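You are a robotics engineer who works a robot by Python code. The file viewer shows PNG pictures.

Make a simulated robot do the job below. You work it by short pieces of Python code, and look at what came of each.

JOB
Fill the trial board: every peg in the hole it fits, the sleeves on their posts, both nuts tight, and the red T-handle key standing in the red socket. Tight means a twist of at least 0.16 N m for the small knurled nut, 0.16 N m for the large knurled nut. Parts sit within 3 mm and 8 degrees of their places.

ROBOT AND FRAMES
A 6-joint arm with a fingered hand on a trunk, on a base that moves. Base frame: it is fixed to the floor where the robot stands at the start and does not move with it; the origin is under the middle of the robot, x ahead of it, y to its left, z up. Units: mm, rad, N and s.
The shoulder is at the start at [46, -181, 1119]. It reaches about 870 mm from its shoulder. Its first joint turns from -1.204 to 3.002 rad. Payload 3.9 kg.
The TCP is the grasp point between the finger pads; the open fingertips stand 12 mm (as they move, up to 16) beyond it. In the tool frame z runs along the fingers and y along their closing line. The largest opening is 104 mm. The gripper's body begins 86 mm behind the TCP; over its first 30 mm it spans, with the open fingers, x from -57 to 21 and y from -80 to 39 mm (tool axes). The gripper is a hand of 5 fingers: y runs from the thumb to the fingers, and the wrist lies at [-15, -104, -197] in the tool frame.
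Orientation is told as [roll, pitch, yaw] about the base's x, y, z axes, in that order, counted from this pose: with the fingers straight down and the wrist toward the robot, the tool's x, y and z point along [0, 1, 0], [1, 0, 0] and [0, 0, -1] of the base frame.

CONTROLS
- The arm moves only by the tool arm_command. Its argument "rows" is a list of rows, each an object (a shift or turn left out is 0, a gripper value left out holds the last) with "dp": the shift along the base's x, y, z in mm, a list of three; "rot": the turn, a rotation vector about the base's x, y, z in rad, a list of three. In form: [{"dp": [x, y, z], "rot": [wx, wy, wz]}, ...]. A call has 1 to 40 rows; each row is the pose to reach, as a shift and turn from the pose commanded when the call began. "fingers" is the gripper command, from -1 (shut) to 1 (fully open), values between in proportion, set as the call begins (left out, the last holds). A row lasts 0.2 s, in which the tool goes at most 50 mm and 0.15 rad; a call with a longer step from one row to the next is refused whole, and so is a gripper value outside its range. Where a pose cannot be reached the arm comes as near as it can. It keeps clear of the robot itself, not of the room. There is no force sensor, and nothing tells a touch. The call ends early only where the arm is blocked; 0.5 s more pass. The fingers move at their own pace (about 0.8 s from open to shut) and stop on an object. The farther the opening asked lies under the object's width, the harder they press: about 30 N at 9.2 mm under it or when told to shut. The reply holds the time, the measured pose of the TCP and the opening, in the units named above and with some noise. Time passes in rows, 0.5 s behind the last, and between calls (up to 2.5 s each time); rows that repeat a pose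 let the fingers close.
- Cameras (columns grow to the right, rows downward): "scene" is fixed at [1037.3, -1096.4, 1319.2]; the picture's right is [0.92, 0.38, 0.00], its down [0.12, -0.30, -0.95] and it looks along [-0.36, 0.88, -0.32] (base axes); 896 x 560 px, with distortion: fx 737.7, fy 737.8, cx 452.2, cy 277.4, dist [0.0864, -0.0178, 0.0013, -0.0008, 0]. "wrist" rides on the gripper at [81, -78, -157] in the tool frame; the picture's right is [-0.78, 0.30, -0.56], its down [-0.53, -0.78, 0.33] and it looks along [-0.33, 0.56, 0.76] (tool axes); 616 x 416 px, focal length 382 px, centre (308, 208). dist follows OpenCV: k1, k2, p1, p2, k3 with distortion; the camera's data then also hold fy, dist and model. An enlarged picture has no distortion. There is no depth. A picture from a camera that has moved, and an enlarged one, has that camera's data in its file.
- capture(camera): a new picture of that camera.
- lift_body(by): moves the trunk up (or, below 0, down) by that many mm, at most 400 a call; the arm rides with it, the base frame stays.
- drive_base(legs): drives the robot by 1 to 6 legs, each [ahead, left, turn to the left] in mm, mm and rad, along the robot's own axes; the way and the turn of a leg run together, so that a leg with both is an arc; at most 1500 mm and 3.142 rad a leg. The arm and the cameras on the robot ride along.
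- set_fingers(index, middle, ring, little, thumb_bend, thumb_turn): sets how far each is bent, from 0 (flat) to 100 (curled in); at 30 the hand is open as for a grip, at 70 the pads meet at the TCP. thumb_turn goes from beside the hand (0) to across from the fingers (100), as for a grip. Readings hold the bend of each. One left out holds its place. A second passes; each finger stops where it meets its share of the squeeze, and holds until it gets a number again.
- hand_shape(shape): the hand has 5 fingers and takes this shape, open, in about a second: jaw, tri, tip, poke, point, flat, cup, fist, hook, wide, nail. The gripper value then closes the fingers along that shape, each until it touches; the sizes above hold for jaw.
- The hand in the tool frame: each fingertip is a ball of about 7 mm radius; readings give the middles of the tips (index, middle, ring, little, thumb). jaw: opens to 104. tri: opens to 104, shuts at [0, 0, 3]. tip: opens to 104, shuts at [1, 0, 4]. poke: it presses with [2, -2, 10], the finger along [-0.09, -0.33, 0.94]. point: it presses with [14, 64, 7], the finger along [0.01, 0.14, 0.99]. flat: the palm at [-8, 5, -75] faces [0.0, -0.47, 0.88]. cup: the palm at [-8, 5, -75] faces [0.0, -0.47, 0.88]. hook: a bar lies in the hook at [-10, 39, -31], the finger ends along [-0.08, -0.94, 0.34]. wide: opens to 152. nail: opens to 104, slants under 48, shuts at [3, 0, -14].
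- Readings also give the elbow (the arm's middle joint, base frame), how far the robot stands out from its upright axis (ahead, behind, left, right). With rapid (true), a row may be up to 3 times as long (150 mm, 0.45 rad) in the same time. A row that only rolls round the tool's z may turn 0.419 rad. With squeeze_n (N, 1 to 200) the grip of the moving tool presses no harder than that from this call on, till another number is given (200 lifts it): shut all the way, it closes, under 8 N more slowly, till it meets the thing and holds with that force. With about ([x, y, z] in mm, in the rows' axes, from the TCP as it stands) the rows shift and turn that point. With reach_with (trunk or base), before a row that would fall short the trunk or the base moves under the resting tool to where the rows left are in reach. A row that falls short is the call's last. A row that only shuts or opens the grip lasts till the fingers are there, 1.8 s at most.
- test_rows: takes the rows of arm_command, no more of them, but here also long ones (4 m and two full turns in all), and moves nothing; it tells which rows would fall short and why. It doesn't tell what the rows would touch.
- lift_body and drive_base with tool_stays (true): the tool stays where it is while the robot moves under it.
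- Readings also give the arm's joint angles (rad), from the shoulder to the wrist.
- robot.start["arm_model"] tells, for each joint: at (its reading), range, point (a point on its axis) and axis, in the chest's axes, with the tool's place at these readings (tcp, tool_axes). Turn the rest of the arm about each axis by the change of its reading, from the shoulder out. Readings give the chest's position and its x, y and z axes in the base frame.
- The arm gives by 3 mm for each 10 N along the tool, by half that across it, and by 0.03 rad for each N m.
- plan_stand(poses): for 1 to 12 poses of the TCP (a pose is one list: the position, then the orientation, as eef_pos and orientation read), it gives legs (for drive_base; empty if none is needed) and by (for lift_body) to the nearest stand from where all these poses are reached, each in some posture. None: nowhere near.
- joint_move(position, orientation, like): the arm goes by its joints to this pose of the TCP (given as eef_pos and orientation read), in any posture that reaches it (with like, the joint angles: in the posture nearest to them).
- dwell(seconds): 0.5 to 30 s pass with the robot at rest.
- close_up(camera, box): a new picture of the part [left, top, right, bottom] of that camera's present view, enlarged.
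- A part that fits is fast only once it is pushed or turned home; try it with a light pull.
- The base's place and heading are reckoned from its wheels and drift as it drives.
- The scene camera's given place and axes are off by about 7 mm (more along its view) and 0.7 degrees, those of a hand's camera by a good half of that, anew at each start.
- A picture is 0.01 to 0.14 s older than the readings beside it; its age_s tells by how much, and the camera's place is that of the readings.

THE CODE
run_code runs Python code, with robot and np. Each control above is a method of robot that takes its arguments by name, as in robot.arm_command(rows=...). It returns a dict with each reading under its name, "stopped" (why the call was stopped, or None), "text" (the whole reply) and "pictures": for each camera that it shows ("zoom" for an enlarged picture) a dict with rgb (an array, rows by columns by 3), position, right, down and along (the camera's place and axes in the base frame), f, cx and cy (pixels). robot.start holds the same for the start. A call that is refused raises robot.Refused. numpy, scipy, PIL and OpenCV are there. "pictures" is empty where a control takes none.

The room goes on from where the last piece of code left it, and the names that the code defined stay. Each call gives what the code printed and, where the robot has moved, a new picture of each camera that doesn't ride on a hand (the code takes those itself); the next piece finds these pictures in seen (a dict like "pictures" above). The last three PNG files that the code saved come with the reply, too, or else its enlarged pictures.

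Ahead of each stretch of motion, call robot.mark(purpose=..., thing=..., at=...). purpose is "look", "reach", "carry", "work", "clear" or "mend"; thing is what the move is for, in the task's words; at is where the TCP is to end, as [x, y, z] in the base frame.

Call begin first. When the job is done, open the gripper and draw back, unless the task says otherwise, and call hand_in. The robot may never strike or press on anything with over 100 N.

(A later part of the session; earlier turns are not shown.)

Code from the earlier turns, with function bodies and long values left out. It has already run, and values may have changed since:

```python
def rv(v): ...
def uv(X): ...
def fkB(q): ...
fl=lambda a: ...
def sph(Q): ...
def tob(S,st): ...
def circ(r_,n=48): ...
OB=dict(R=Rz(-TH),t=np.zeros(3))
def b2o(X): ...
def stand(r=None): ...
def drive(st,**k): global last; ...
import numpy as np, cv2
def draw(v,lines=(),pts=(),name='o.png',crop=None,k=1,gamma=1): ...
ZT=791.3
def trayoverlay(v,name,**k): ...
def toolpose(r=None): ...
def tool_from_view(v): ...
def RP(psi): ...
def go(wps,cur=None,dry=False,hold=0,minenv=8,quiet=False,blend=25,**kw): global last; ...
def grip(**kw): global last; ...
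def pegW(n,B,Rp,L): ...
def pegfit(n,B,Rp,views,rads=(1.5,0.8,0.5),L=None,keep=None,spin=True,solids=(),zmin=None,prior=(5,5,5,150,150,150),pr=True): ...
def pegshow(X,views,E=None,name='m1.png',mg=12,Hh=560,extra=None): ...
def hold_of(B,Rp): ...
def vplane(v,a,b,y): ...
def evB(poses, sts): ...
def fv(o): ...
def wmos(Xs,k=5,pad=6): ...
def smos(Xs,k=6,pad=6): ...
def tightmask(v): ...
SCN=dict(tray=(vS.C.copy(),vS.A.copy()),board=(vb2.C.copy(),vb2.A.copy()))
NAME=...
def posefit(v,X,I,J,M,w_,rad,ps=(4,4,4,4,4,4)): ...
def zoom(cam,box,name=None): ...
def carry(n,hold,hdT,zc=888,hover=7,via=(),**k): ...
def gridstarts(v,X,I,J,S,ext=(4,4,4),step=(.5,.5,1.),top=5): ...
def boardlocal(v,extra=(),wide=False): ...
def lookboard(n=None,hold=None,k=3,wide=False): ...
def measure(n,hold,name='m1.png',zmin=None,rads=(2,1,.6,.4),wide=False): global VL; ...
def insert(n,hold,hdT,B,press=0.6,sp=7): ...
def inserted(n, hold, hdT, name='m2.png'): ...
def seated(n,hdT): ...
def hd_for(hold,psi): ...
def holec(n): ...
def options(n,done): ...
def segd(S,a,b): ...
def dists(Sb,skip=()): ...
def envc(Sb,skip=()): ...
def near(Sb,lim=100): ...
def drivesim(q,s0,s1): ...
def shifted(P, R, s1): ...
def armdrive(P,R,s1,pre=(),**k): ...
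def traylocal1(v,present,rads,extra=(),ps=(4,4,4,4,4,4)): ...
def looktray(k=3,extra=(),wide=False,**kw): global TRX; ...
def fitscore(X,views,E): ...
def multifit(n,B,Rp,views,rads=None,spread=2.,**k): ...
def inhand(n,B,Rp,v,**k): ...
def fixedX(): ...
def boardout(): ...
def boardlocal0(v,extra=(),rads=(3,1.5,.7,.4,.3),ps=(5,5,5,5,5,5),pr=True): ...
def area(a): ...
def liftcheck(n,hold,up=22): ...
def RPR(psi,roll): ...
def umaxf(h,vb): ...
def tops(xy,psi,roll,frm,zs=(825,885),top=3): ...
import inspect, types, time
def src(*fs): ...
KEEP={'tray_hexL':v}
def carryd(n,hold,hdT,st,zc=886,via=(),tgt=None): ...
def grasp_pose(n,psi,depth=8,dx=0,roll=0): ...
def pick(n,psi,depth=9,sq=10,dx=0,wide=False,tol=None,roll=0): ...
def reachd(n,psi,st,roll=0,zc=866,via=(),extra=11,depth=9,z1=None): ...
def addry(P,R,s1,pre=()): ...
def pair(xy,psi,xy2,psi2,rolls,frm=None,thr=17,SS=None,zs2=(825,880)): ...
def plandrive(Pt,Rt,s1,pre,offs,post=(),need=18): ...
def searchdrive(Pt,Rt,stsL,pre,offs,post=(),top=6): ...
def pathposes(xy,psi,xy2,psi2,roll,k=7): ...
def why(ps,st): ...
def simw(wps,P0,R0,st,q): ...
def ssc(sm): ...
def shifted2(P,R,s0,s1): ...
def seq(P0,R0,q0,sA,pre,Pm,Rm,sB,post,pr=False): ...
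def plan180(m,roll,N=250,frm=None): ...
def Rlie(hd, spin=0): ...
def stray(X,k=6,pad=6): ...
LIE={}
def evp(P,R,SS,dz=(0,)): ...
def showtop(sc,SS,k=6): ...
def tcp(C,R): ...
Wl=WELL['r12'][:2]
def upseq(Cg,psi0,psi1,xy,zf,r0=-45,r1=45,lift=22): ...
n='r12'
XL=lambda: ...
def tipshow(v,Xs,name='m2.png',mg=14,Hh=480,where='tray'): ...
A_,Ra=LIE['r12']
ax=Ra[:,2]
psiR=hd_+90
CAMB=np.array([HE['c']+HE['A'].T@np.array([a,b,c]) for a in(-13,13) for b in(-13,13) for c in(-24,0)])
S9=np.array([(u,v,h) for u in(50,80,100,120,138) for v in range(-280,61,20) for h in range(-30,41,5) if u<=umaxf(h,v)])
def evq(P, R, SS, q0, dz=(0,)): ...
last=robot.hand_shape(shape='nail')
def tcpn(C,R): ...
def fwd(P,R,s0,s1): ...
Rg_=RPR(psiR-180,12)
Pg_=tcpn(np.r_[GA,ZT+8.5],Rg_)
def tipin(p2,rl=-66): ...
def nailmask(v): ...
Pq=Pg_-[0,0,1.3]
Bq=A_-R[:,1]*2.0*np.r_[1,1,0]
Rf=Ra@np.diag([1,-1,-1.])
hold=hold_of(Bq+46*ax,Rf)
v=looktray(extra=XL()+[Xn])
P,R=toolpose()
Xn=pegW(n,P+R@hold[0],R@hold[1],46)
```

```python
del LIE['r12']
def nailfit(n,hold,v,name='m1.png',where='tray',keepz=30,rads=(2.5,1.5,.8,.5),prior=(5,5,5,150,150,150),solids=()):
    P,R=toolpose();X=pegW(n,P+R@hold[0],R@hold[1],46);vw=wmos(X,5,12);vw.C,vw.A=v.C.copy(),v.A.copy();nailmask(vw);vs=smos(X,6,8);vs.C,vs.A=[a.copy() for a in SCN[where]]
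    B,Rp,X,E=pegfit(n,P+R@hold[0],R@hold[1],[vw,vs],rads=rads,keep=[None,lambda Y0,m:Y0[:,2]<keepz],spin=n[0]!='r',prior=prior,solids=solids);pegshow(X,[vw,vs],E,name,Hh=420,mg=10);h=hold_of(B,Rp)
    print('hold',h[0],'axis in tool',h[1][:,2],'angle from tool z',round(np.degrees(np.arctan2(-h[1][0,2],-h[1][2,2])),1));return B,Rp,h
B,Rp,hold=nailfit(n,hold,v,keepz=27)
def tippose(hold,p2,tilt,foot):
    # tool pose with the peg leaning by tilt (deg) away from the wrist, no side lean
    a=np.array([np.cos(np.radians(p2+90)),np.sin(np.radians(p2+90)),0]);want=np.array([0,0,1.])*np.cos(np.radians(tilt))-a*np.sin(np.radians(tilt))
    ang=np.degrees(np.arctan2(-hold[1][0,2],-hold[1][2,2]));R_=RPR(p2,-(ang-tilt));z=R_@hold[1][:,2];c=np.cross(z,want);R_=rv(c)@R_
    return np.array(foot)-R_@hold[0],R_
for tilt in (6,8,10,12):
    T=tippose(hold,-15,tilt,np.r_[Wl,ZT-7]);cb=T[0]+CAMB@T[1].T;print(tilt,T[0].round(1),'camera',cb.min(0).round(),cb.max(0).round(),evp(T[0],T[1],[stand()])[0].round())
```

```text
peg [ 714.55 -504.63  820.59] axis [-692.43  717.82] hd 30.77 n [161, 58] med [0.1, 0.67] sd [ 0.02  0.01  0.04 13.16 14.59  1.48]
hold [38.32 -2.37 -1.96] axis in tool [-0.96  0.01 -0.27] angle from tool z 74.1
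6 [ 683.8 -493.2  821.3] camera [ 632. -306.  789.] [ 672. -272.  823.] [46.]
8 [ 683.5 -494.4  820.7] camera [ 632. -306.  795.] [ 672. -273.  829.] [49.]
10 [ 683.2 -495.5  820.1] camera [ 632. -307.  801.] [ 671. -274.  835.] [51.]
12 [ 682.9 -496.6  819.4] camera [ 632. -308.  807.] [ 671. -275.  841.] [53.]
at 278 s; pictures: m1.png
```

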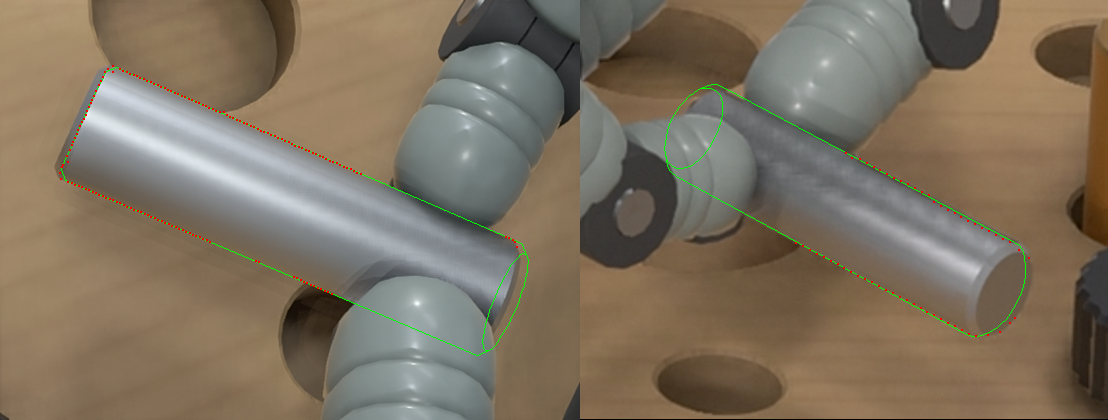

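```python
P,R=toolpose();T=tippose(hold,-15,8,np.r_[Wl,ZT+7]);F0=P+R@hold[0]
def byfoot(F,R_): return (np.array(F,float)-R_@hold[0],R_)
w=[byfoot(F0+[-6,8,8],RPR(-105,-5)),byfoot(np.r_[Wl+[10,-4],822],RPR(-60,-34)),byfoot(np.r_[Wl,814],T[1]),T+(8,)]
go(w,hold=1)
P,R=toolpose();Xn=pegW(n,P+R@hold[0],R@hold[1],46);v=looktray(extra=XL()+[Xn],wide=True);trayoverlay(v,'m2.png',k=0.6)
B,Rp,hold2=nailfit(n,hold,v,keepz=30);print(B[:2]-Wl,B[2]-ZT)
```

```text
25 rows {'err': np.float64(0.0), 'env': 55, 'near': {}, 'bellows': 62, 'smin': 58, 'lim': np.float64(0.18), 'q': array([ 0.05,  0.41,  0.  ,  1.03, -0.86, -1.33,  0.66])} every row is in reach
t 283.1 tool [ 684.14 -494.43  832.84] psi -15.01 err [ 0.67 -0.06 -1.88] open 6.2
tray fit (506, np.float64(0.23), np.float64(0.78)) [321, 321, 321, 321, 321, 321, 321, 321, 321]
tool [ 681.94 -495.95  834.67] shift [-0.35 -0.14  0.97] dyaw(mrad) -2.5 tilt vs reading [-2.26  2.77] tilt [-238.93 -881.32]
peg [ 684.53 -476.73  799.7 ] axis [ -31.91 -192.53] hd 92.21 n [187, 59] med [0.28, 0.32] sd [0.02 0.07 0.02 3.66 0.9  1.49]
hold [39.78 -2.62 -3.19] axis in tool [-0.97  0.02 -0.23] angle from tool z 77.0
[-1.53  0.39] 6.2400635803178375
at 283 s; pictures: scene, m2.png, m1.png
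```

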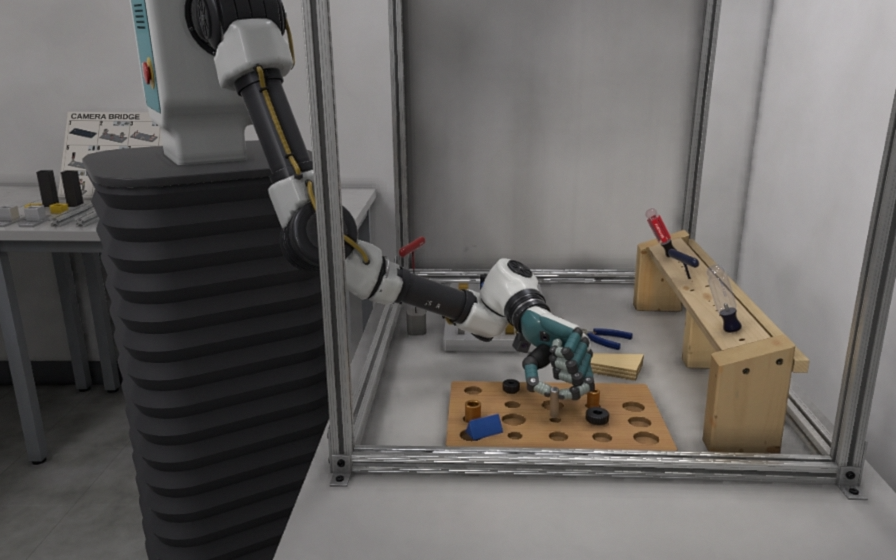

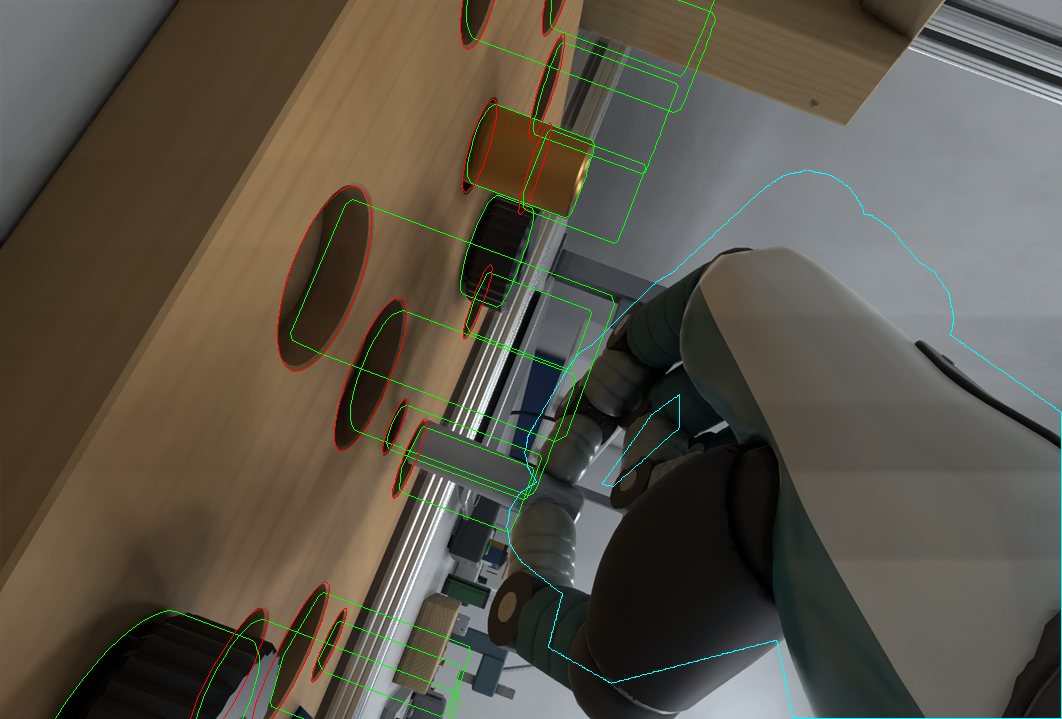

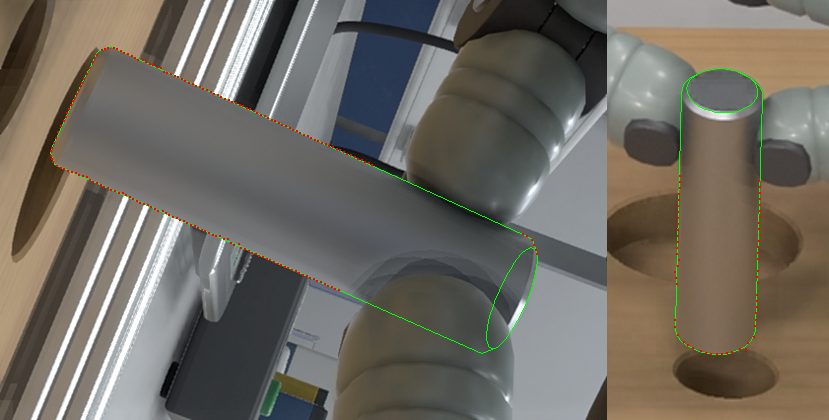

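```python
hold=hold2
T=tippose(hold,-15,9.5,np.r_[Wl,ZT-3.2]);zax=T[1]@hold[1][:,2]
T0=(T[0]+zax*7,T[1]);T1=(T[0]-zax*3.4,T[1]);cb=T1[0]+CAMB@T1[1].T;print(zax,cb.min(0))
go([T0+(4,),T1+(3.5,)],quiet=True,blend=1)
P,R=toolpose();Xn=pegW(n,P+R@hold[0],R@hold[1],46);v=looktray(extra=XL()+[Xn]);P,R=toolpose();Xn=pegW(n,P+R@hold[0],R@hold[1],46);tipshow(v,[Xn],mg=10);print((P+R@hold[0])-np.r_[Wl,ZT])
```

```text
[-0.04 -0.16  0.99] [ 632.6  -306.8   791.43]
Traceback (most recent call last):
  File "code49", line 37, in simpath
    Pr,_=relp(P[0],P[1],P[2]-OB['t'][2],0,st);q,e=ikr(Pr,Rz(-np.radians(st[2]))@rv(w_)@R0,q,10);Qs.append(q);es.append(e)
                                                  ~~~^^^^^^^^^^^^^^^^^^^^^^^^^^^^^^^^^^^^^^^^^^
  File "code39", line 7, in ikr
    q,e,_,_=ikB(Pk_,(cR1.T@R)[None],seedB(Pk_,y) if seed is None else np.array(seed,float)[None],it)
            ~~~^^^^^^^^^^^^^^^^^^^^^^^^^^^^^^^^^^^^^^^^^^^^^^^^^^^^^^^^^^^^^^^^^^^^^^^^^^^^^^^^^^^^^
  File "code9", line 15, in ikB
    p,R,pts,axs=fkB(q)
                ~~~^^^
  File "code9", line 11, in fkB
    return R@T0+t,R@RT0,pts,axs
           ~^~~
ValueError: setting an array element with a sequence. The requested array has an inhomogeneous shape after 2 dimensions. The detected shape was (2, 3) + inhomogeneous part.
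at 283 s; pictures: none, as the robot has not moved
```

```python
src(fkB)
Ta,Tb=T0,T1
T0=np.array(robot.start['arm_model']['tcp'],float)
import dis,builtins
used={}
def names(co):
    s={i.argval for i in dis.get_instructions(co) if i.opname=='LOAD_GLOBAL'}
    for c in co.co_consts:
        if isinstance(c,types.CodeType): s|=names(c)
    return s
for k,f in list(globals().items()):
    if isinstance(f,types.FunctionType) and f.__globals__ is globals():
        for nm in names(f.__code__):
            if nm in globals() and not callable(globals()[nm]) and not isinstance(globals()[nm],types.ModuleType): used.setdefault(nm,[]).append(k)
print({k:v[:3] for k,v in used.items()})
S_,p_=sph(np.array([last['joint angles']]));print(tob(p_,stand())[0]+[0,0,OB['t'][2]],toolpose()[0])
```

```text
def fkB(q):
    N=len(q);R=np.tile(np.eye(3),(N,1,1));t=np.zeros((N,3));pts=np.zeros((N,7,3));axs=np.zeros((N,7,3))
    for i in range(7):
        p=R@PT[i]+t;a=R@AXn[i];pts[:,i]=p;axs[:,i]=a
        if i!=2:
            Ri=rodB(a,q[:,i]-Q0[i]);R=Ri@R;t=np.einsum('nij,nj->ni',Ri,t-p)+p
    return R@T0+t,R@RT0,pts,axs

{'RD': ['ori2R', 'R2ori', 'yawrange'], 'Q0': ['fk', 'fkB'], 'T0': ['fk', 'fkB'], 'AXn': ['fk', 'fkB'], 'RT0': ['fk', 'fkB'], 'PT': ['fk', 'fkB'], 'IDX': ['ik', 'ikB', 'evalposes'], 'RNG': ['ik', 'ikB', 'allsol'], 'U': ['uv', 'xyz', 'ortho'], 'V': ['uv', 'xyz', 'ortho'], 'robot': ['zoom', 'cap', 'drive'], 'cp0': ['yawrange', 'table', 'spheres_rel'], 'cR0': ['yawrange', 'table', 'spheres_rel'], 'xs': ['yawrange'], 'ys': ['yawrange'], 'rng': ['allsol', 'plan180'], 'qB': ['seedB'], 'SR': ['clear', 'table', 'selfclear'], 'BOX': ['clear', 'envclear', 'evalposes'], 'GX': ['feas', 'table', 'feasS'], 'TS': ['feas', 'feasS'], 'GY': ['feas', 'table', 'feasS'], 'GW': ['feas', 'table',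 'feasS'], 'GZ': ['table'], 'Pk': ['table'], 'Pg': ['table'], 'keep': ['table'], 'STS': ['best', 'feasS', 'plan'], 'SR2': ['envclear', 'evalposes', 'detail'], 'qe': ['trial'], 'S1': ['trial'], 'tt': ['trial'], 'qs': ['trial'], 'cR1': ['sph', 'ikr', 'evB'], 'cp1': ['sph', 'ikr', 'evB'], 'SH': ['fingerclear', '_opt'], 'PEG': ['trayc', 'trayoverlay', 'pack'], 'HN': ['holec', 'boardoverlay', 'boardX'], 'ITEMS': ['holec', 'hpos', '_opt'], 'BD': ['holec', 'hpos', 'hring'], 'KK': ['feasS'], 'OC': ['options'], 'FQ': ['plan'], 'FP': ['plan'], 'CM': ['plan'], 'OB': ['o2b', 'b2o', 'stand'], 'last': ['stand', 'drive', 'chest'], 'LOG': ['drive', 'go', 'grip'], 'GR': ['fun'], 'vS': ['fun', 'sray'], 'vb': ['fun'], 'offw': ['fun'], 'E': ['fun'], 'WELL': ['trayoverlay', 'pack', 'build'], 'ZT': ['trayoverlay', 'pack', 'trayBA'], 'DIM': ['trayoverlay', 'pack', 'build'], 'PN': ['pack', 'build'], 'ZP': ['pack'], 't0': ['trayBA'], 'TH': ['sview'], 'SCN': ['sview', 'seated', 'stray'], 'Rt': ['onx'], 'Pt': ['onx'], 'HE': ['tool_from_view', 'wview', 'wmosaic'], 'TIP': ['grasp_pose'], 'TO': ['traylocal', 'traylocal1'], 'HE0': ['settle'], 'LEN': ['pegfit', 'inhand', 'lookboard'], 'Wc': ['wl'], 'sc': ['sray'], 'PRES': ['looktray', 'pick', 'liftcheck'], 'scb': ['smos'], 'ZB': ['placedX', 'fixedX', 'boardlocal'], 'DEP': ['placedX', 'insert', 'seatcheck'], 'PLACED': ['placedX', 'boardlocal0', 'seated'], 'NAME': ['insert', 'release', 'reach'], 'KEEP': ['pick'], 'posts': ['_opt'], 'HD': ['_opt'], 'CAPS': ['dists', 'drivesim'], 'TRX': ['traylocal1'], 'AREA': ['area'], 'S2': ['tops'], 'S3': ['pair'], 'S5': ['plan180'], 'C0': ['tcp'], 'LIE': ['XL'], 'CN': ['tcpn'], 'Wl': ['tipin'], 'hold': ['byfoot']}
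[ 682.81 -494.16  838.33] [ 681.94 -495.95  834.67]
at 283 s; pictures: none, as the robot has not moved
```

```python
CONST={k:globals()[k].copy() for k in('T0','RT0','Q0','PT','AXn','RD','U','V','cp1','cR1','qB','SR','RNG')}
go([Ta+(4,),Tb+(3.5,)],quiet=True,blend=1)
P,R=toolpose();Xn=pegW(n,P+R@hold[0],R@hold[1],46);v=looktray(extra=XL()+[Xn]);P,R=toolpose();Xn=pegW(n,P+R@hold[0],R@hold[1],46);tipshow(v,[Xn],mg=10);print((P+R@hold[0])-np.r_[Wl,ZT])
```

```text
t 284.8 tool [ 685.6  -492.71  823.61] psi -15.27 err [2.39 1.91 1.13] open 6.2
tray fit (493, np.float64(0.23), np.float64(0.91)) [363, 363, 343]
tool [ 683.6  -493.7   822.78] shift [-3.2  -1.18 -0.12] dyaw(mrad) 0.6 tilt vs reading [-3.02  3.6 ] tilt [-234.05 -895.31]
tips [array([ 695.5, -482.1,  823.9]), array([ 674.9, -475.1,  825.7])]
[ 0.6   1.41 -6.26]
at 285 s; pictures: scene, m2.png
```

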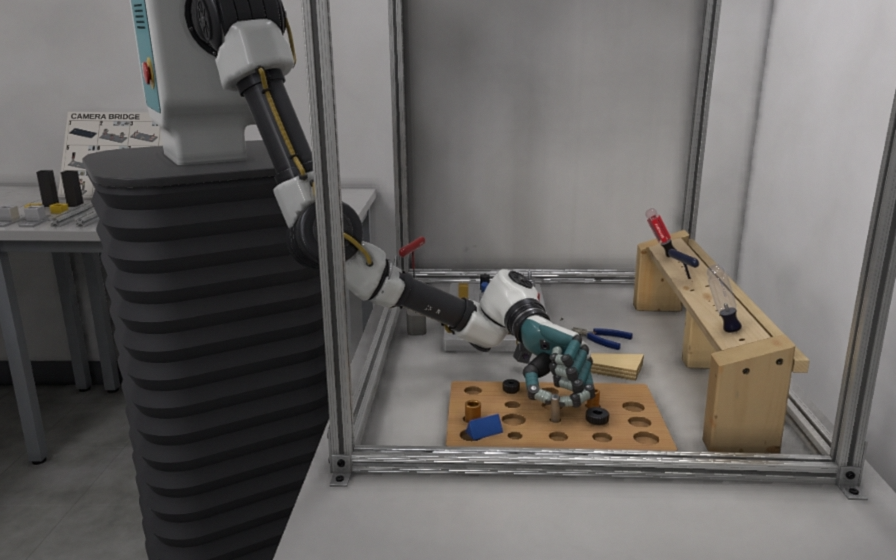

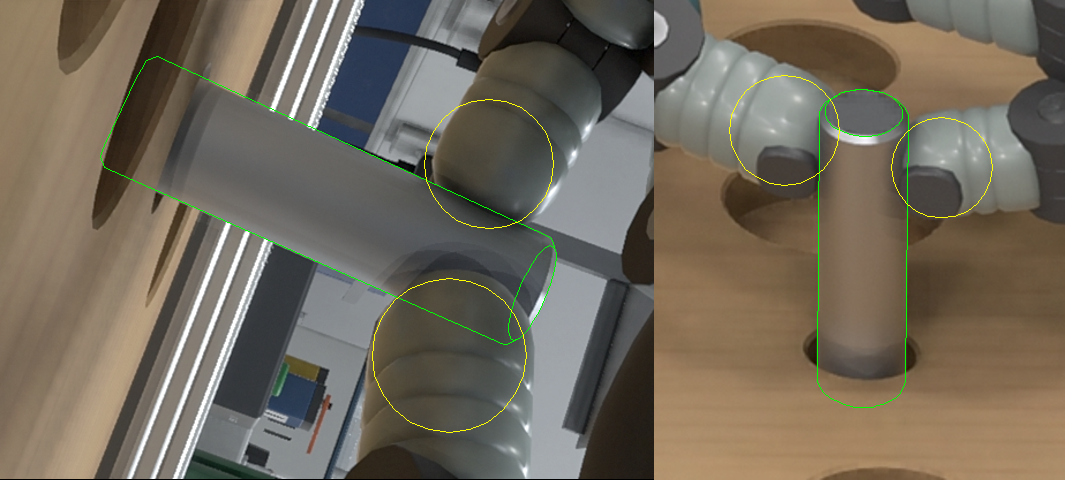

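```python
grip(fingers=fv(28))
Xn=pegW(n,np.r_[Wl,ZT-8],np.eye(3),46);v=looktray(extra=XL()+[Xn])
P,R=toolpose();vw=wmos(Xn,5,14);vw.C,vw.A=v.C.copy(),v.A.copy();nailmask(vw);vs=stray(Xn,6,8)
B,Rp,X,E=pegfit(n,np.r_[Wl,ZT-8],np.eye(3),[vw,vs],rads=(2.5,1.5,.8,.5),spin=False,zmin=ZT+2,prior=(3,3,.3,150,150,150));pegshow(X,[vw,vs],E,'m1.png',Hh=420,mg=12)
```

```text
t 286.1 open 28.4 [71.0, 93.0, 96.0, 98.0, 50.0, 100.0] [[1.9, 20.8, -14.0], [-9.3, -3.4, -48.3], [1.5, -22.3, -15.6]] None
tray fit (483, np.float64(0.24), np.float64(0.9)) [344, 344, 344]
tool [ 683.41 -493.98  823.01] shift [ 0.04 -0.03  0.12] dyaw(mrad) 0.4 tilt vs reading [-3.09  3.47] tilt [-233.77 -895.4 ]
peg [ 686.08 -475.46  786.42] axis [ -16.63 -182.06] hd -0.09 n [126, 22] med [1.06, 0.96] sd [ 0.08  0.46  0.18 13.96  2.62  1.52]
at 286 s; pictures: scene, m1.png
```

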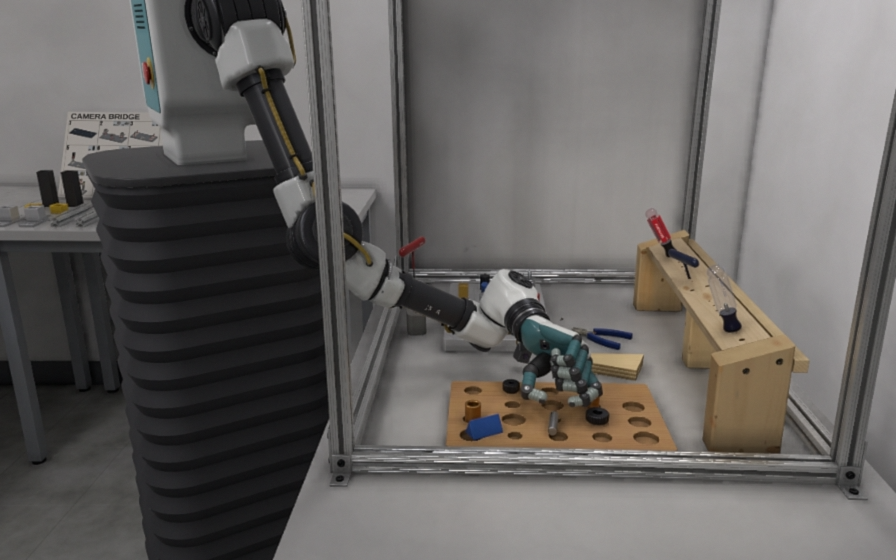

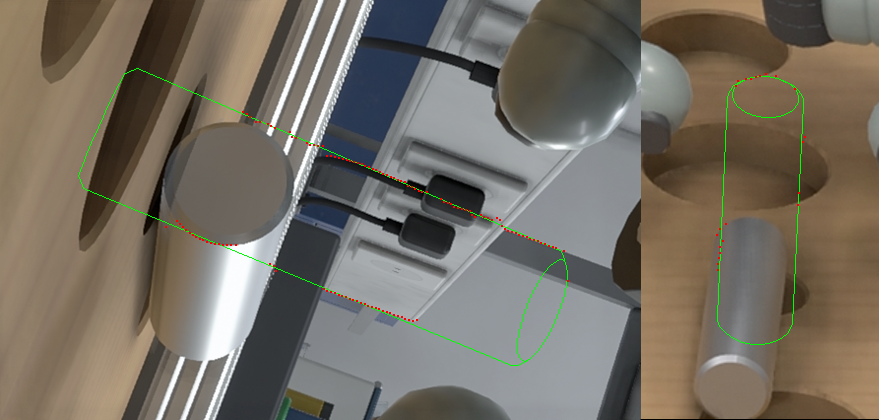

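```python
Xs=np.array([[u,v_,z] for u in(640,730) for v_ in(-550,-450) for z in(790,815)]);vs=stray(Xs,6,4);draw(vs,[],name='m2.png',k=1,gamma=.8)
B0=np.r_[683,-470,ZT+6];R0=Rlie(-95);Xn=pegW(n,B0,R0,46);vw=wmos(Xn,5,25);vw.C,vw.A=v.C.copy(),v.A.copy();nailmask(vw)
pegshow(Xn,[vw,vs],None,'m1.png',Hh=420,mg=14)
```

```text
at 286 s; pictures: m2.png, m1.png
```

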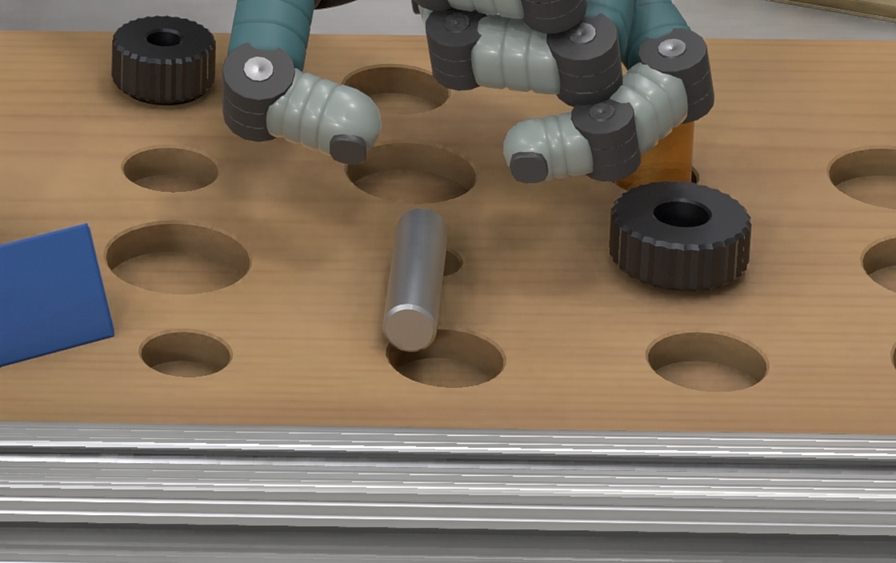

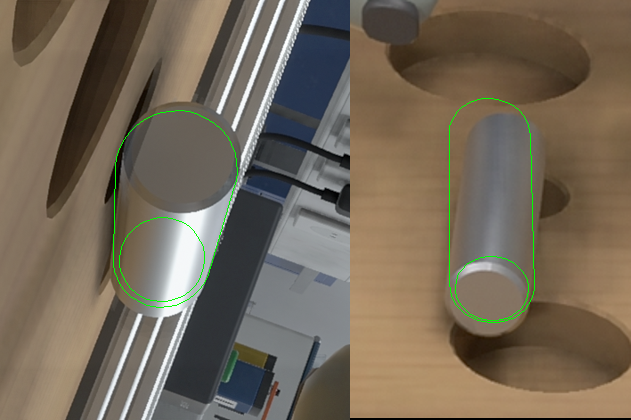

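```python
vw=wmos(Xn,5,25);vw.C,vw.A=v.C.copy(),v.A.copy();nailmask(vw);vs=stray(Xn,6,14)
B,Rp,X,E=pegfit(n,np.r_[685.5,-471,ZT+6],Rlie(-99),[vw,vs],rads=(3,2,1.2,.8,.5),spin=False,prior=(5,5,.2,30,30,150));pegshow(X,[vw,vs],E,'m1.png',Hh=380,mg=10);LIE['r12']=(B,Rp)
A_,Ra=LIE['r12'];ax=Ra[:,2];hd_=np.degrees(np.arctan2(ax[1],ax[0]));psiR=hd_+90;print(A_,hd_,A_+46*ax)
GB=(A_+38.5*ax)[:2]
for rl in (-10,0,8,15):
    R_=RPR(psiR,rl);Pq=tcpn(np.r_[GB,ZT+8.5],R_);s,q=evp(Pq,R_,S9,(0,40));print(rl,'here',evp(Pq,R_,[stand()],(0,40))[0].round(),showtop(s,S9,4))
```

```text
peg [ 685.09 -473.95  799.27] axis [-157.37 -987.54] hd 160.5 n [144, 87] med [0.26, 0.21] sd [ 0.02  0.05  0.01  3.09 18.84  0.51]
[ 685.09 -473.95  799.27] -99.05405357773105 [ 677.85 -519.38  799.35]
-10 here [-99.] ([([120, -160, 10], 58), ([120, -140, 10], 56), ([138, -120, 10], 56), ([138, -140, 10], 56)], 278)
0 here [-62.] ([([120, -140, 5], 52), ([138, -120, 0], 52), ([138, -120, 5], 51), ([100, -160, 5], 51)], 204)
8 here [-62.] ([([138, -140, 0], 44), ([120, -160, 0], 44), ([138, -120, 0], 44), ([100, -180, 0], 43)], 125)
15 here [-58.] ([([138, -140, -5], 35), ([138, -160, -10], 34), ([120, -160, -5], 34), ([138, -160, -5], 32)], 52)
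at 286 s; pictures: m1.png
```

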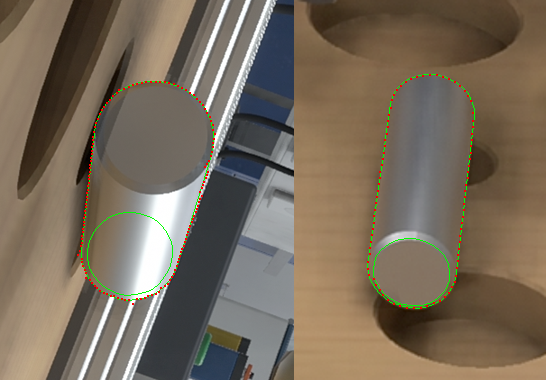

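```python
Rg_=RPR(psiR,14);Pg_=tcpn(np.r_[GB,ZT+8.5],Rg_);P,R=toolpose();q0=np.array(last['joint angles']);s0=stand()
for sA in ((136,-140,-5),(136,-120,-3),(136,-150,0),(130,-130,2)):
    r_=[]
    for rl,dv in ((-20,120),(-30,60),(0,100),(14,40)):
        Pm=np.r_[Pg_[:2]+[0,dv],860];Rm=RPR(psiR,rl)
        sc,o=seq(P,R,q0,s0,[(P+[0,0,25],R)],Pm,Rm,sA,[(Pg_+[0,0,40],Rg_),(Pg_,Rg_)]);r_.append((rl,dv,round(sc)))
    qq=evB([(Pg_,Rg_)],[sA]);o=[]
    for p2 in (-40,-25,-9,10):
        T=tippose(hold,p2,10,np.r_[Wl,ZT-7]);b=simw([(Pg_+[0,0,30],Rg_),(T[0]+[0,0,15],T[1]),T],Pg_,Rg_,sA,qq[1][0]);o.append((p2,round(ssc(b)),b['env'],b['smin'],b['bellows']))
    print(sA,round(qq[0][0]),r_,o)
```

```text
(136, -140, -5) 37 [(-20, 120, -86), (-30, 60, -63), (0, 100, -45), (14, 40, 28)] [(-40, -99, 40, 3, 4), (-25, -99, 40, 4, -4), (-9, -99, 40, 4, -23), (10, -30, 40, 43, -40)]
(136, -120, -3) 33 [(-20, 120, -71), (-30, 60, -48), (0, 100, -29), (14, 40, 27)] [(-40, -99, 41, 3, 11), (-25, -99, 41, 4, 2), (-9, -7, 41, 22, -13), (10, -14, 41, 43, -24)]
(136, -150, 0) 31 [(-20, 120, -80), (-30, 60, -57), (0, 100, -32), (14, 40, 28)] [(-40, -99, 30, 3, 3), (-25, -99, 29, 4, -7), (-9, -15, 29, 33, -25), (10, -23, 29, 48, -33)]
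(130, -130, 2) 33 [(-20, 120, -60), (-30, 60, -46), (0, 100, 0), (14, 40, 29)] [(-40, -99, 31, 3, 13), (-25, -99, 30, 4, 4), (-9, 2, 31, 34, -8), (10, -3, 30, 47, -13)]
at 286 s; pictures: none, as the robot has not moved
```

```python
Rg_=RPR(psiR,16);Pg_=tcpn(np.r_[GB,ZT+8.7],Rg_);sA=(135,-138,-1)
Pm=np.r_[Pg_[:2]+[0,25],850]
sc,o=seq(P,R,q0,s0,[(P+[0,0,25],R)],Pm,Rg_,sA,[(Pg_+[0,0,30],Rg_),(Pg_,Rg_)],pr=True);print(sc);assert sc>22
robot.mark(purpose='mend',thing=NAME[n],at=fl(b2o(Pg_)))
armdrive(Pm,Rg_,sA,pre=[(P+[0,0,25],R)],fingers=fv(24))
v=looktray(wide=True,extra=XL());trayoverlay(v,'m1.png',k=0.6);tipshow(v,[XL()[-1]]);print(list(LIE),toolpose()[0]-Pg_)
```

```text
arm {'err': np.float64(0.0), 'env': 27, 'near': {'rack': (27, 11), 'tools': (35, 11)}, 'bellows': 51, 'smin': 76, 'lim': np.float64(0.66), 'q': array([ 0.34,  0.35,  0.  ,  1.32,  0.55, -1.01,  0.1 ]), 'n': 15} 
 drive (27, {'rack': (27, 11)}, 74, 265, array([[ 778., -123.,  850.],
       [ 680., -486.,  850.]])) 
 post {'err': np.float64(0.0), 'env': 29, 'near': {'postR': (29, 3)}, 'bellows': 55, 'smin': 62, 'lim': np.float64(0.75), 'q': array([ 0.41,  0.35,  0.  ,  1.01,  0.66, -0.83, -0.1 ]), 'n': 4}
27
15 rows {'err': np.float64(0.0), 'env': 27, 'near': {'rack': (27, 11), 'tools': (35, 11)}, 'bellows': 51, 'smin': 76, 'lim': np.float64(0.66), 'q': array([ 0.34,  0.35,  0.  ,  1.32,  0.55, -1.01,  0.1 ])} every row is in reach
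drive (27, {'rack': (27, 11)}, 74, 265, array([[ 778., -123.,  850.],
       [ 680., -486.,  850.]]))
t 289.4 tool [ 778.79 -122.24  850.61] psi 22.83 err [0.43 1.18 0.61] open 24.2
stand [ 133.35 -135.2    -0.78] t 291.5
tray fit (488, np.float64(0.28), np.float64(0.84)) [280, 275, 275, 259, 255, 255, 116, 103, 99]
tool [ 680.92 -486.26  848.53] shift [-0.94 -3.89 -1.92] dyaw(mrad) -1.5 tilt vs reading [-1.61 -0.99] tilt [ 45.73 269.11]
tips [array([ 699.8, -490.6,  861.8]), array([ 660.7, -485.1,  863.5])]
['tri', 'r12'] [ 1.03 24.75 61.05]
at 292 s; pictures: scene, m1.png, m2.png
```

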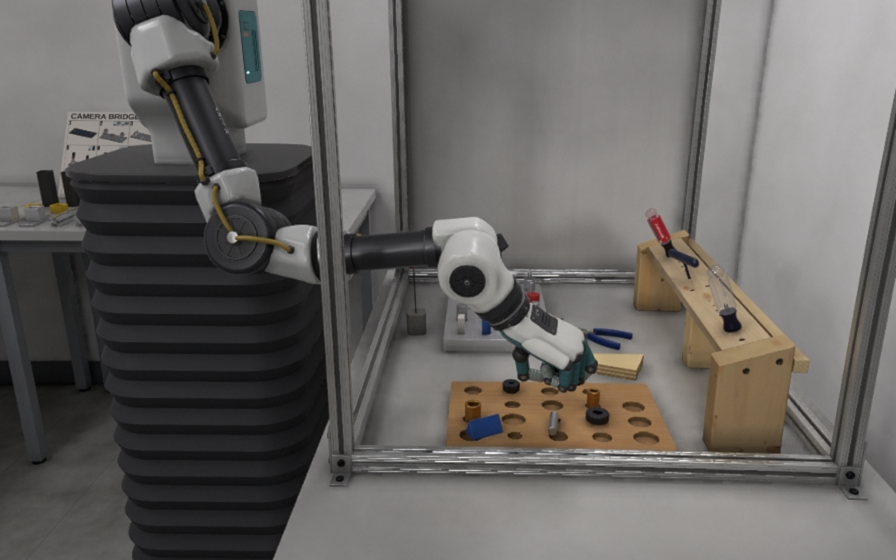

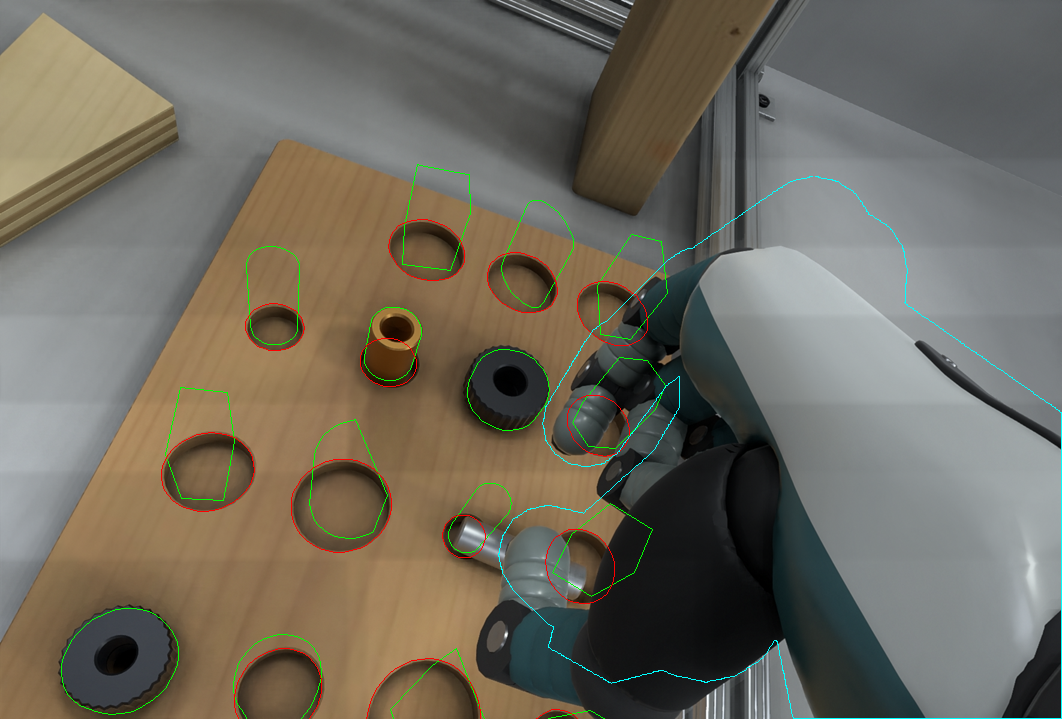

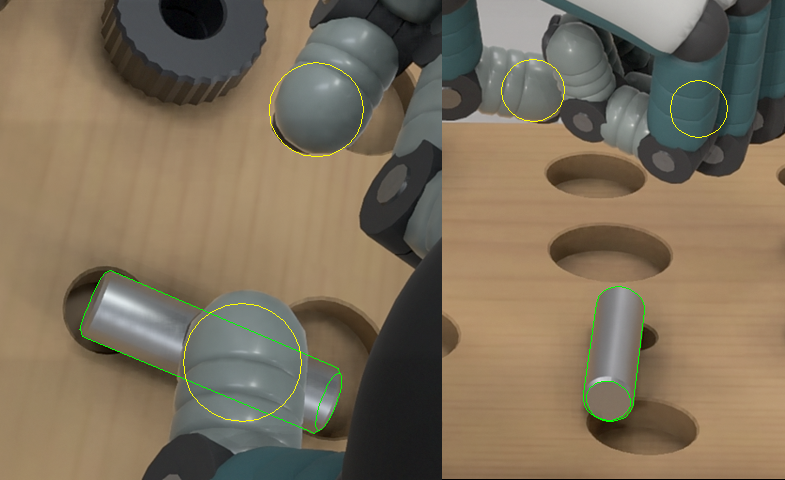

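```python
P,R=toolpose();Xs=np.array([P+[a,b,c] for a in(-50,60) for b in(-80,0) for c in(-5,60)]);vs=stray(Xs,6,4)
L_=[]
for c,r_ in (([-47,22,-50],7.5),([-31,30,-40],8),([-12,34,-36],8)):
    cc=vs.pr(P+R@c)+circ(r_*vs.ppm(P+R@c),20);L_.append((np.r_[cc,cc[:1]],'yellow'))
draw(vs,L_,name='m1.png',k=1,gamma=.7);VS_=vs;print(vs.w,vs.h)
Xs=np.array([[u,v_,z] for u in(650,760) for v_ in(-600,-540) for z in(780,815)]);v2=stray(Xs,6,4)
L_=[(v2.pr(np.array([[660,a,b],[720,a,b]])),col) for a,b,col in((-561,811,'red'),(-595,811,'yellow'),(-595,780,'cyan'),(-550.7,793.5,'lime'))]
draw(v2,L_,name='m2.png',k=1,gamma=1);
```

```text
896 563
at 292 s; pictures: m1.png, m2.png
```

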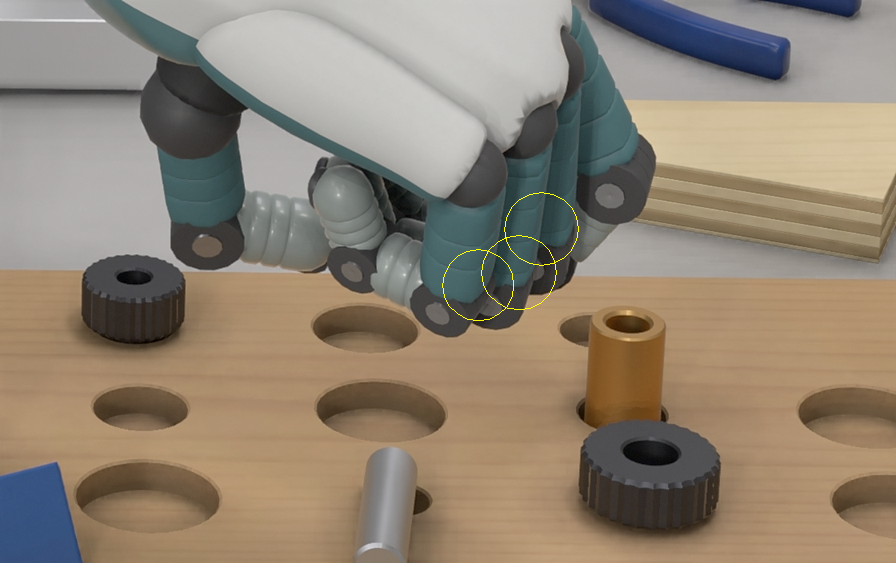

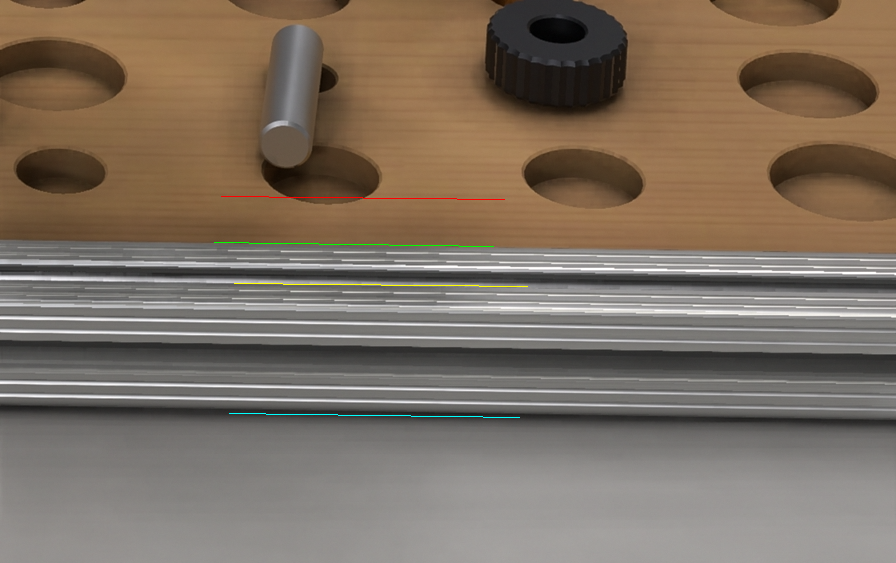

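```python
a=vplane(v2,370,316,-595);print('rail near top',a,'far top',v2.onz(370,245,a[2]))
def ontool(v_,a,b,x):
    o,d=v_.ray(a,b);o=R.T@(o-P);d=R.T@d;return o+d*(x-o[0])/d[0]
KN=[]
for nm,px,xs_ in (('little PIP',(437,314),(-50,-54)),('ring PIP',(489,305),(-35,-38)),('middle PIP',(536,271),(-18,-21)),('little DIP',(351,271),(-45,-49)),('little MCP',(478,172),(-52,-56)),('thumb IP',(207,245),(-7,-9)),('index PIP',(609,197),(-1,2))):
    for x_ in xs_:
        c=ontool(VS_,*px,x_);w_=Pg_-[0,0,1]+Rg_@c;print(nm,c.round(1),'at grasp',w_.round(1),'bottom',round(w_[2]-7.5,1))
```

```text
rail near top [ 688.07 -595.    803.69] far top [ 691.16 -567.58  803.69]
little PIP [-50.   13.7 -43.6] at grasp [ 683.9 -572.5  814.7] bottom 807.2
little PIP [-54.   13.9 -47.3] at grasp [ 683.3 -577.3  817.1] bottom 809.6
ring PIP [-35.   24.  -33.6] at grasp [ 696.8 -557.2  809.2] bottom 801.7
ring PIP [-38.   24.1 -36.4] at grasp [ 696.4 -560.8  811. ] bottom 803.5
middle PIP [-18.   33.3 -29.1] at grasp [ 708.8 -541.3  809.5] bottom 802.0
middle PIP [-21.   33.4 -31.8] at grasp [ 708.3 -544.9  811.3] bottom 803.8
little DIP [-45.   -4.9 -49.3] at grasp [ 666.1 -566.4  821.4] bottom 813.9
little DIP [-49.   -4.6 -52.9] at grasp [ 665.6 -571.2  823.8] bottom 816.3
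little MCP [-52.   21.2 -85.7] at grasp [ 689.2 -587.   854.5] bottom 847.0
little MCP [-56.   21.3 -89.1] at grasp [ 688.6 -591.8  856.7] bottom 849.2
thumb IP [ -7.  -39.8 -18.9] at grasp [ 638.7 -516.5  802.8] bottom 795.3
thumb IP [ -9.  -39.6 -20.8] at grasp [ 638.5 -519.   804. ] bottom 796.5
index PIP [ -1.   48.1 -37.1] at grasp [ 725.6 -529.6  821.9] bottom 814.4
index PIP [  2.   48.1 -34.5] at grasp [ 726.2 -526.1  820.2] bottom 812.7
at 292 s; pictures: none, as the robot has not moved
```

```python
Rg_=RPR(psiR,14);Pg_=tcpn(np.r_[GB,ZT+8.5],Rg_);Pq=Pg_-[0,0,1.0]
go([(Pq+[0,0,34],Rg_,22),(Pq+[0,0,14],Rg_,12)],hold=1)
v=looktray(extra=XL());P,R=toolpose();print(P-Pq)
go([(Pq,Rg_,6)],quiet=True)
grip(fingers=-1,squeeze_n=5)
v=looktray(extra=XL());vw,vs=tipshow(v,[XL()[-1]]);P,R=toolpose();print(P-Pg_,RP(psiR).T@(P-Pg_))
```

```text
5 rows {'err': np.float64(0.0), 'env': 33, 'near': {'postR': (33, 3)}, 'bellows': 55, 'smin': 69, 'lim': np.float64(0.75), 'q': array([ 0.4 ,  0.35,  0.  ,  1.09,  0.59, -0.87, -0.04])} every row is in reach
t 292.7 tool [ 680.42 -511.9   798.49] psi -9.0 err [ 0.61 -0.39 -1.77] open 24.2
tray fit (655, np.float64(0.3), np.float64(0.84)) [406, 395, 373]
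tool [ 679.69 -511.6   799.92] shift [0.57 0.29 0.17] dyaw(mrad) -1.1 tilt vs reading [-1.21  0.8 ] tilt [ 38.97 235.48]
[-0.11 -0.09 13.67]
t 293.7 tool [ 680.44 -510.01  784.76] psi -8.61 err [ 0.63  1.51 -1.5 ] open 24.2
t 295.2 open 7.1 [75.0, 96.0, 98.0, 99.0, 50.0, 100.0] [[3.3, 9.6, -13.9], [-7.7, -3.6, -51.7], [3.3, -12.7, -14.4]] None
tray fit (675, np.float64(0.33), np.float64(0.81)) [393, 348, 333]
tool [ 680.18 -510.88  786.45] shift [-0.29  0.06  1.7 ] dyaw(mrad) -0.1 tilt vs reading [-2.12  0.68] tilt [ 36.85 236.08]
tips [array([ 689.6, -512.5,  800.7]), array([ 667.6, -509.2,  801.2])]
[ 0.37  0.64 -0.81] [0.69 0.27 0.81]
at 295 s; pictures: scene, m2.png
```

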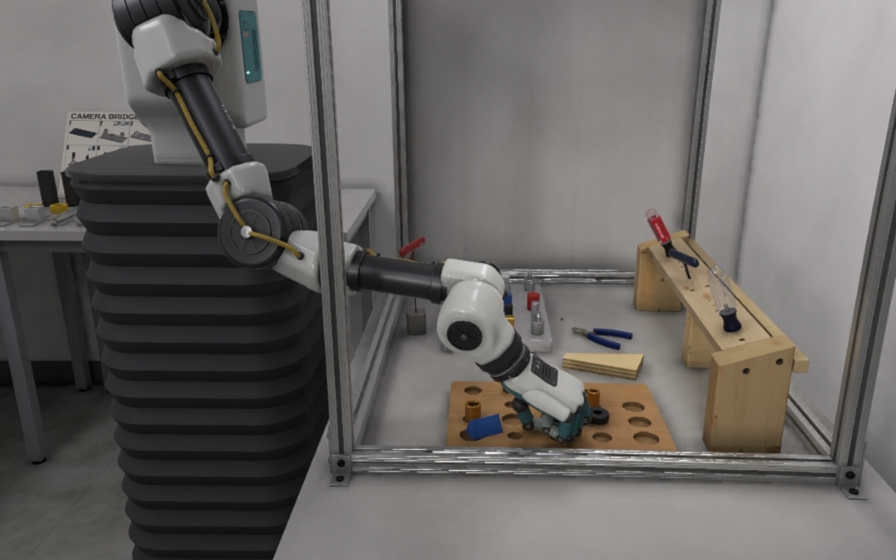

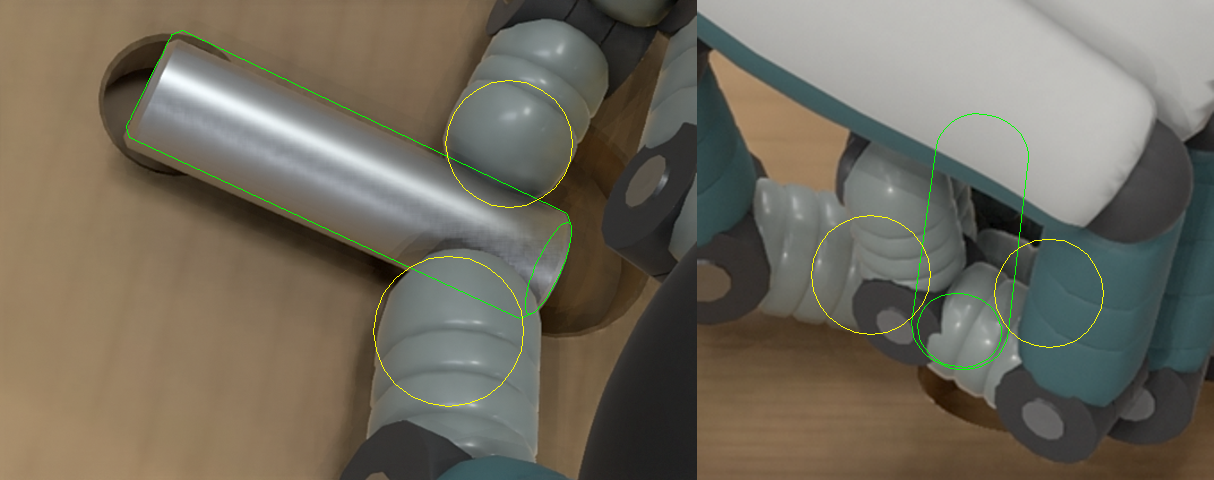

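```python
P,R=toolpose();Bq=A_-R[:,1]*1.0*np.r_[1,1,0];hold=hold_of(Bq,Ra);print(hold[0],hold[1][:,2])
go([(P+[0,0,26],R,8)],quiet=True);print(last['fingertips'][0],last['fingertips'][4])
P,R=toolpose();Xn=pegW(n,P+R@hold[0],R@hold[1],46);v=looktray(extra=XL()+[Xn]);P,R=toolpose();Xn=pegW(n,P+R@hold[0],R@hold[1],46);vw,vs=tipshow(v,[Xn],mg=18)
s0=stand();hb=(np.array([40.,-1.5,-2]),hold[1])
for spot in ((657,-456),(657,-499),(715,-499),(773,-413),(773,-499),(657,-413)):
    o=[]
    for h in (0,8,16,24):
        r_=[(round(evp(*tippose(hb,p2,5,np.r_[spot,ZT]),[(s0[0],s0[1],h)],(0,20))[0][0]),p2) for p2 in(-45,-30,-15,0,15)];o.append((h,max(r_)))
    print(spot,o)
```

```text
[39.24 -1.76 -3.47] [-0.97 -0.01 -0.24]
t 296.5 tool [ 681.22 -511.87  813.47] psi -8.73 err [ 1.04 -0.99  1.02] open 5.7
[3.7, 9.6, -12.8] [2.2, -13.3, -15.3]
tray fit (632, np.float64(0.31), np.float64(0.82)) [327, 279, 262]
tool [ 680.06 -511.35  812.22] shift [-1.07 -0.81 -0.5 ] dyaw(mrad) -2.1 tilt vs reading [-3.09 -0.14] tilt [ 36.21 235.68]
tips [array([ 689.6, -512.3,  825.5]), array([ 666.7, -510.9,  827.6])]
(657, -456) [(0, (-11, -15)), (8, (5, 15)), (16, (23, 15)), (24, (35, 0))]
(657, -499) [(0, (1, -15)), (8, (24, 15)), (16, (32, 0)), (24, (46, -15))]
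(715, -499) [(0, (12, 15)), (8, (20, 15)), (16, (30, 0)), (24, (39, 0))]
(773, -413) [(0, (-99, 15)), (8, (5, 15)), (16, (19, 15)), (24, (28, 15))]
(773, -499) [(0, (-99, 15)), (8, (3, 15)), (16, (14, 15)), (24, (22, 15))]
(657, -413) [(0, (-15, -15)), (8, (-25, 15)), (16, (8, 15)), (24, (23, 15))]
at 296 s; pictures: scene, m2.png
```

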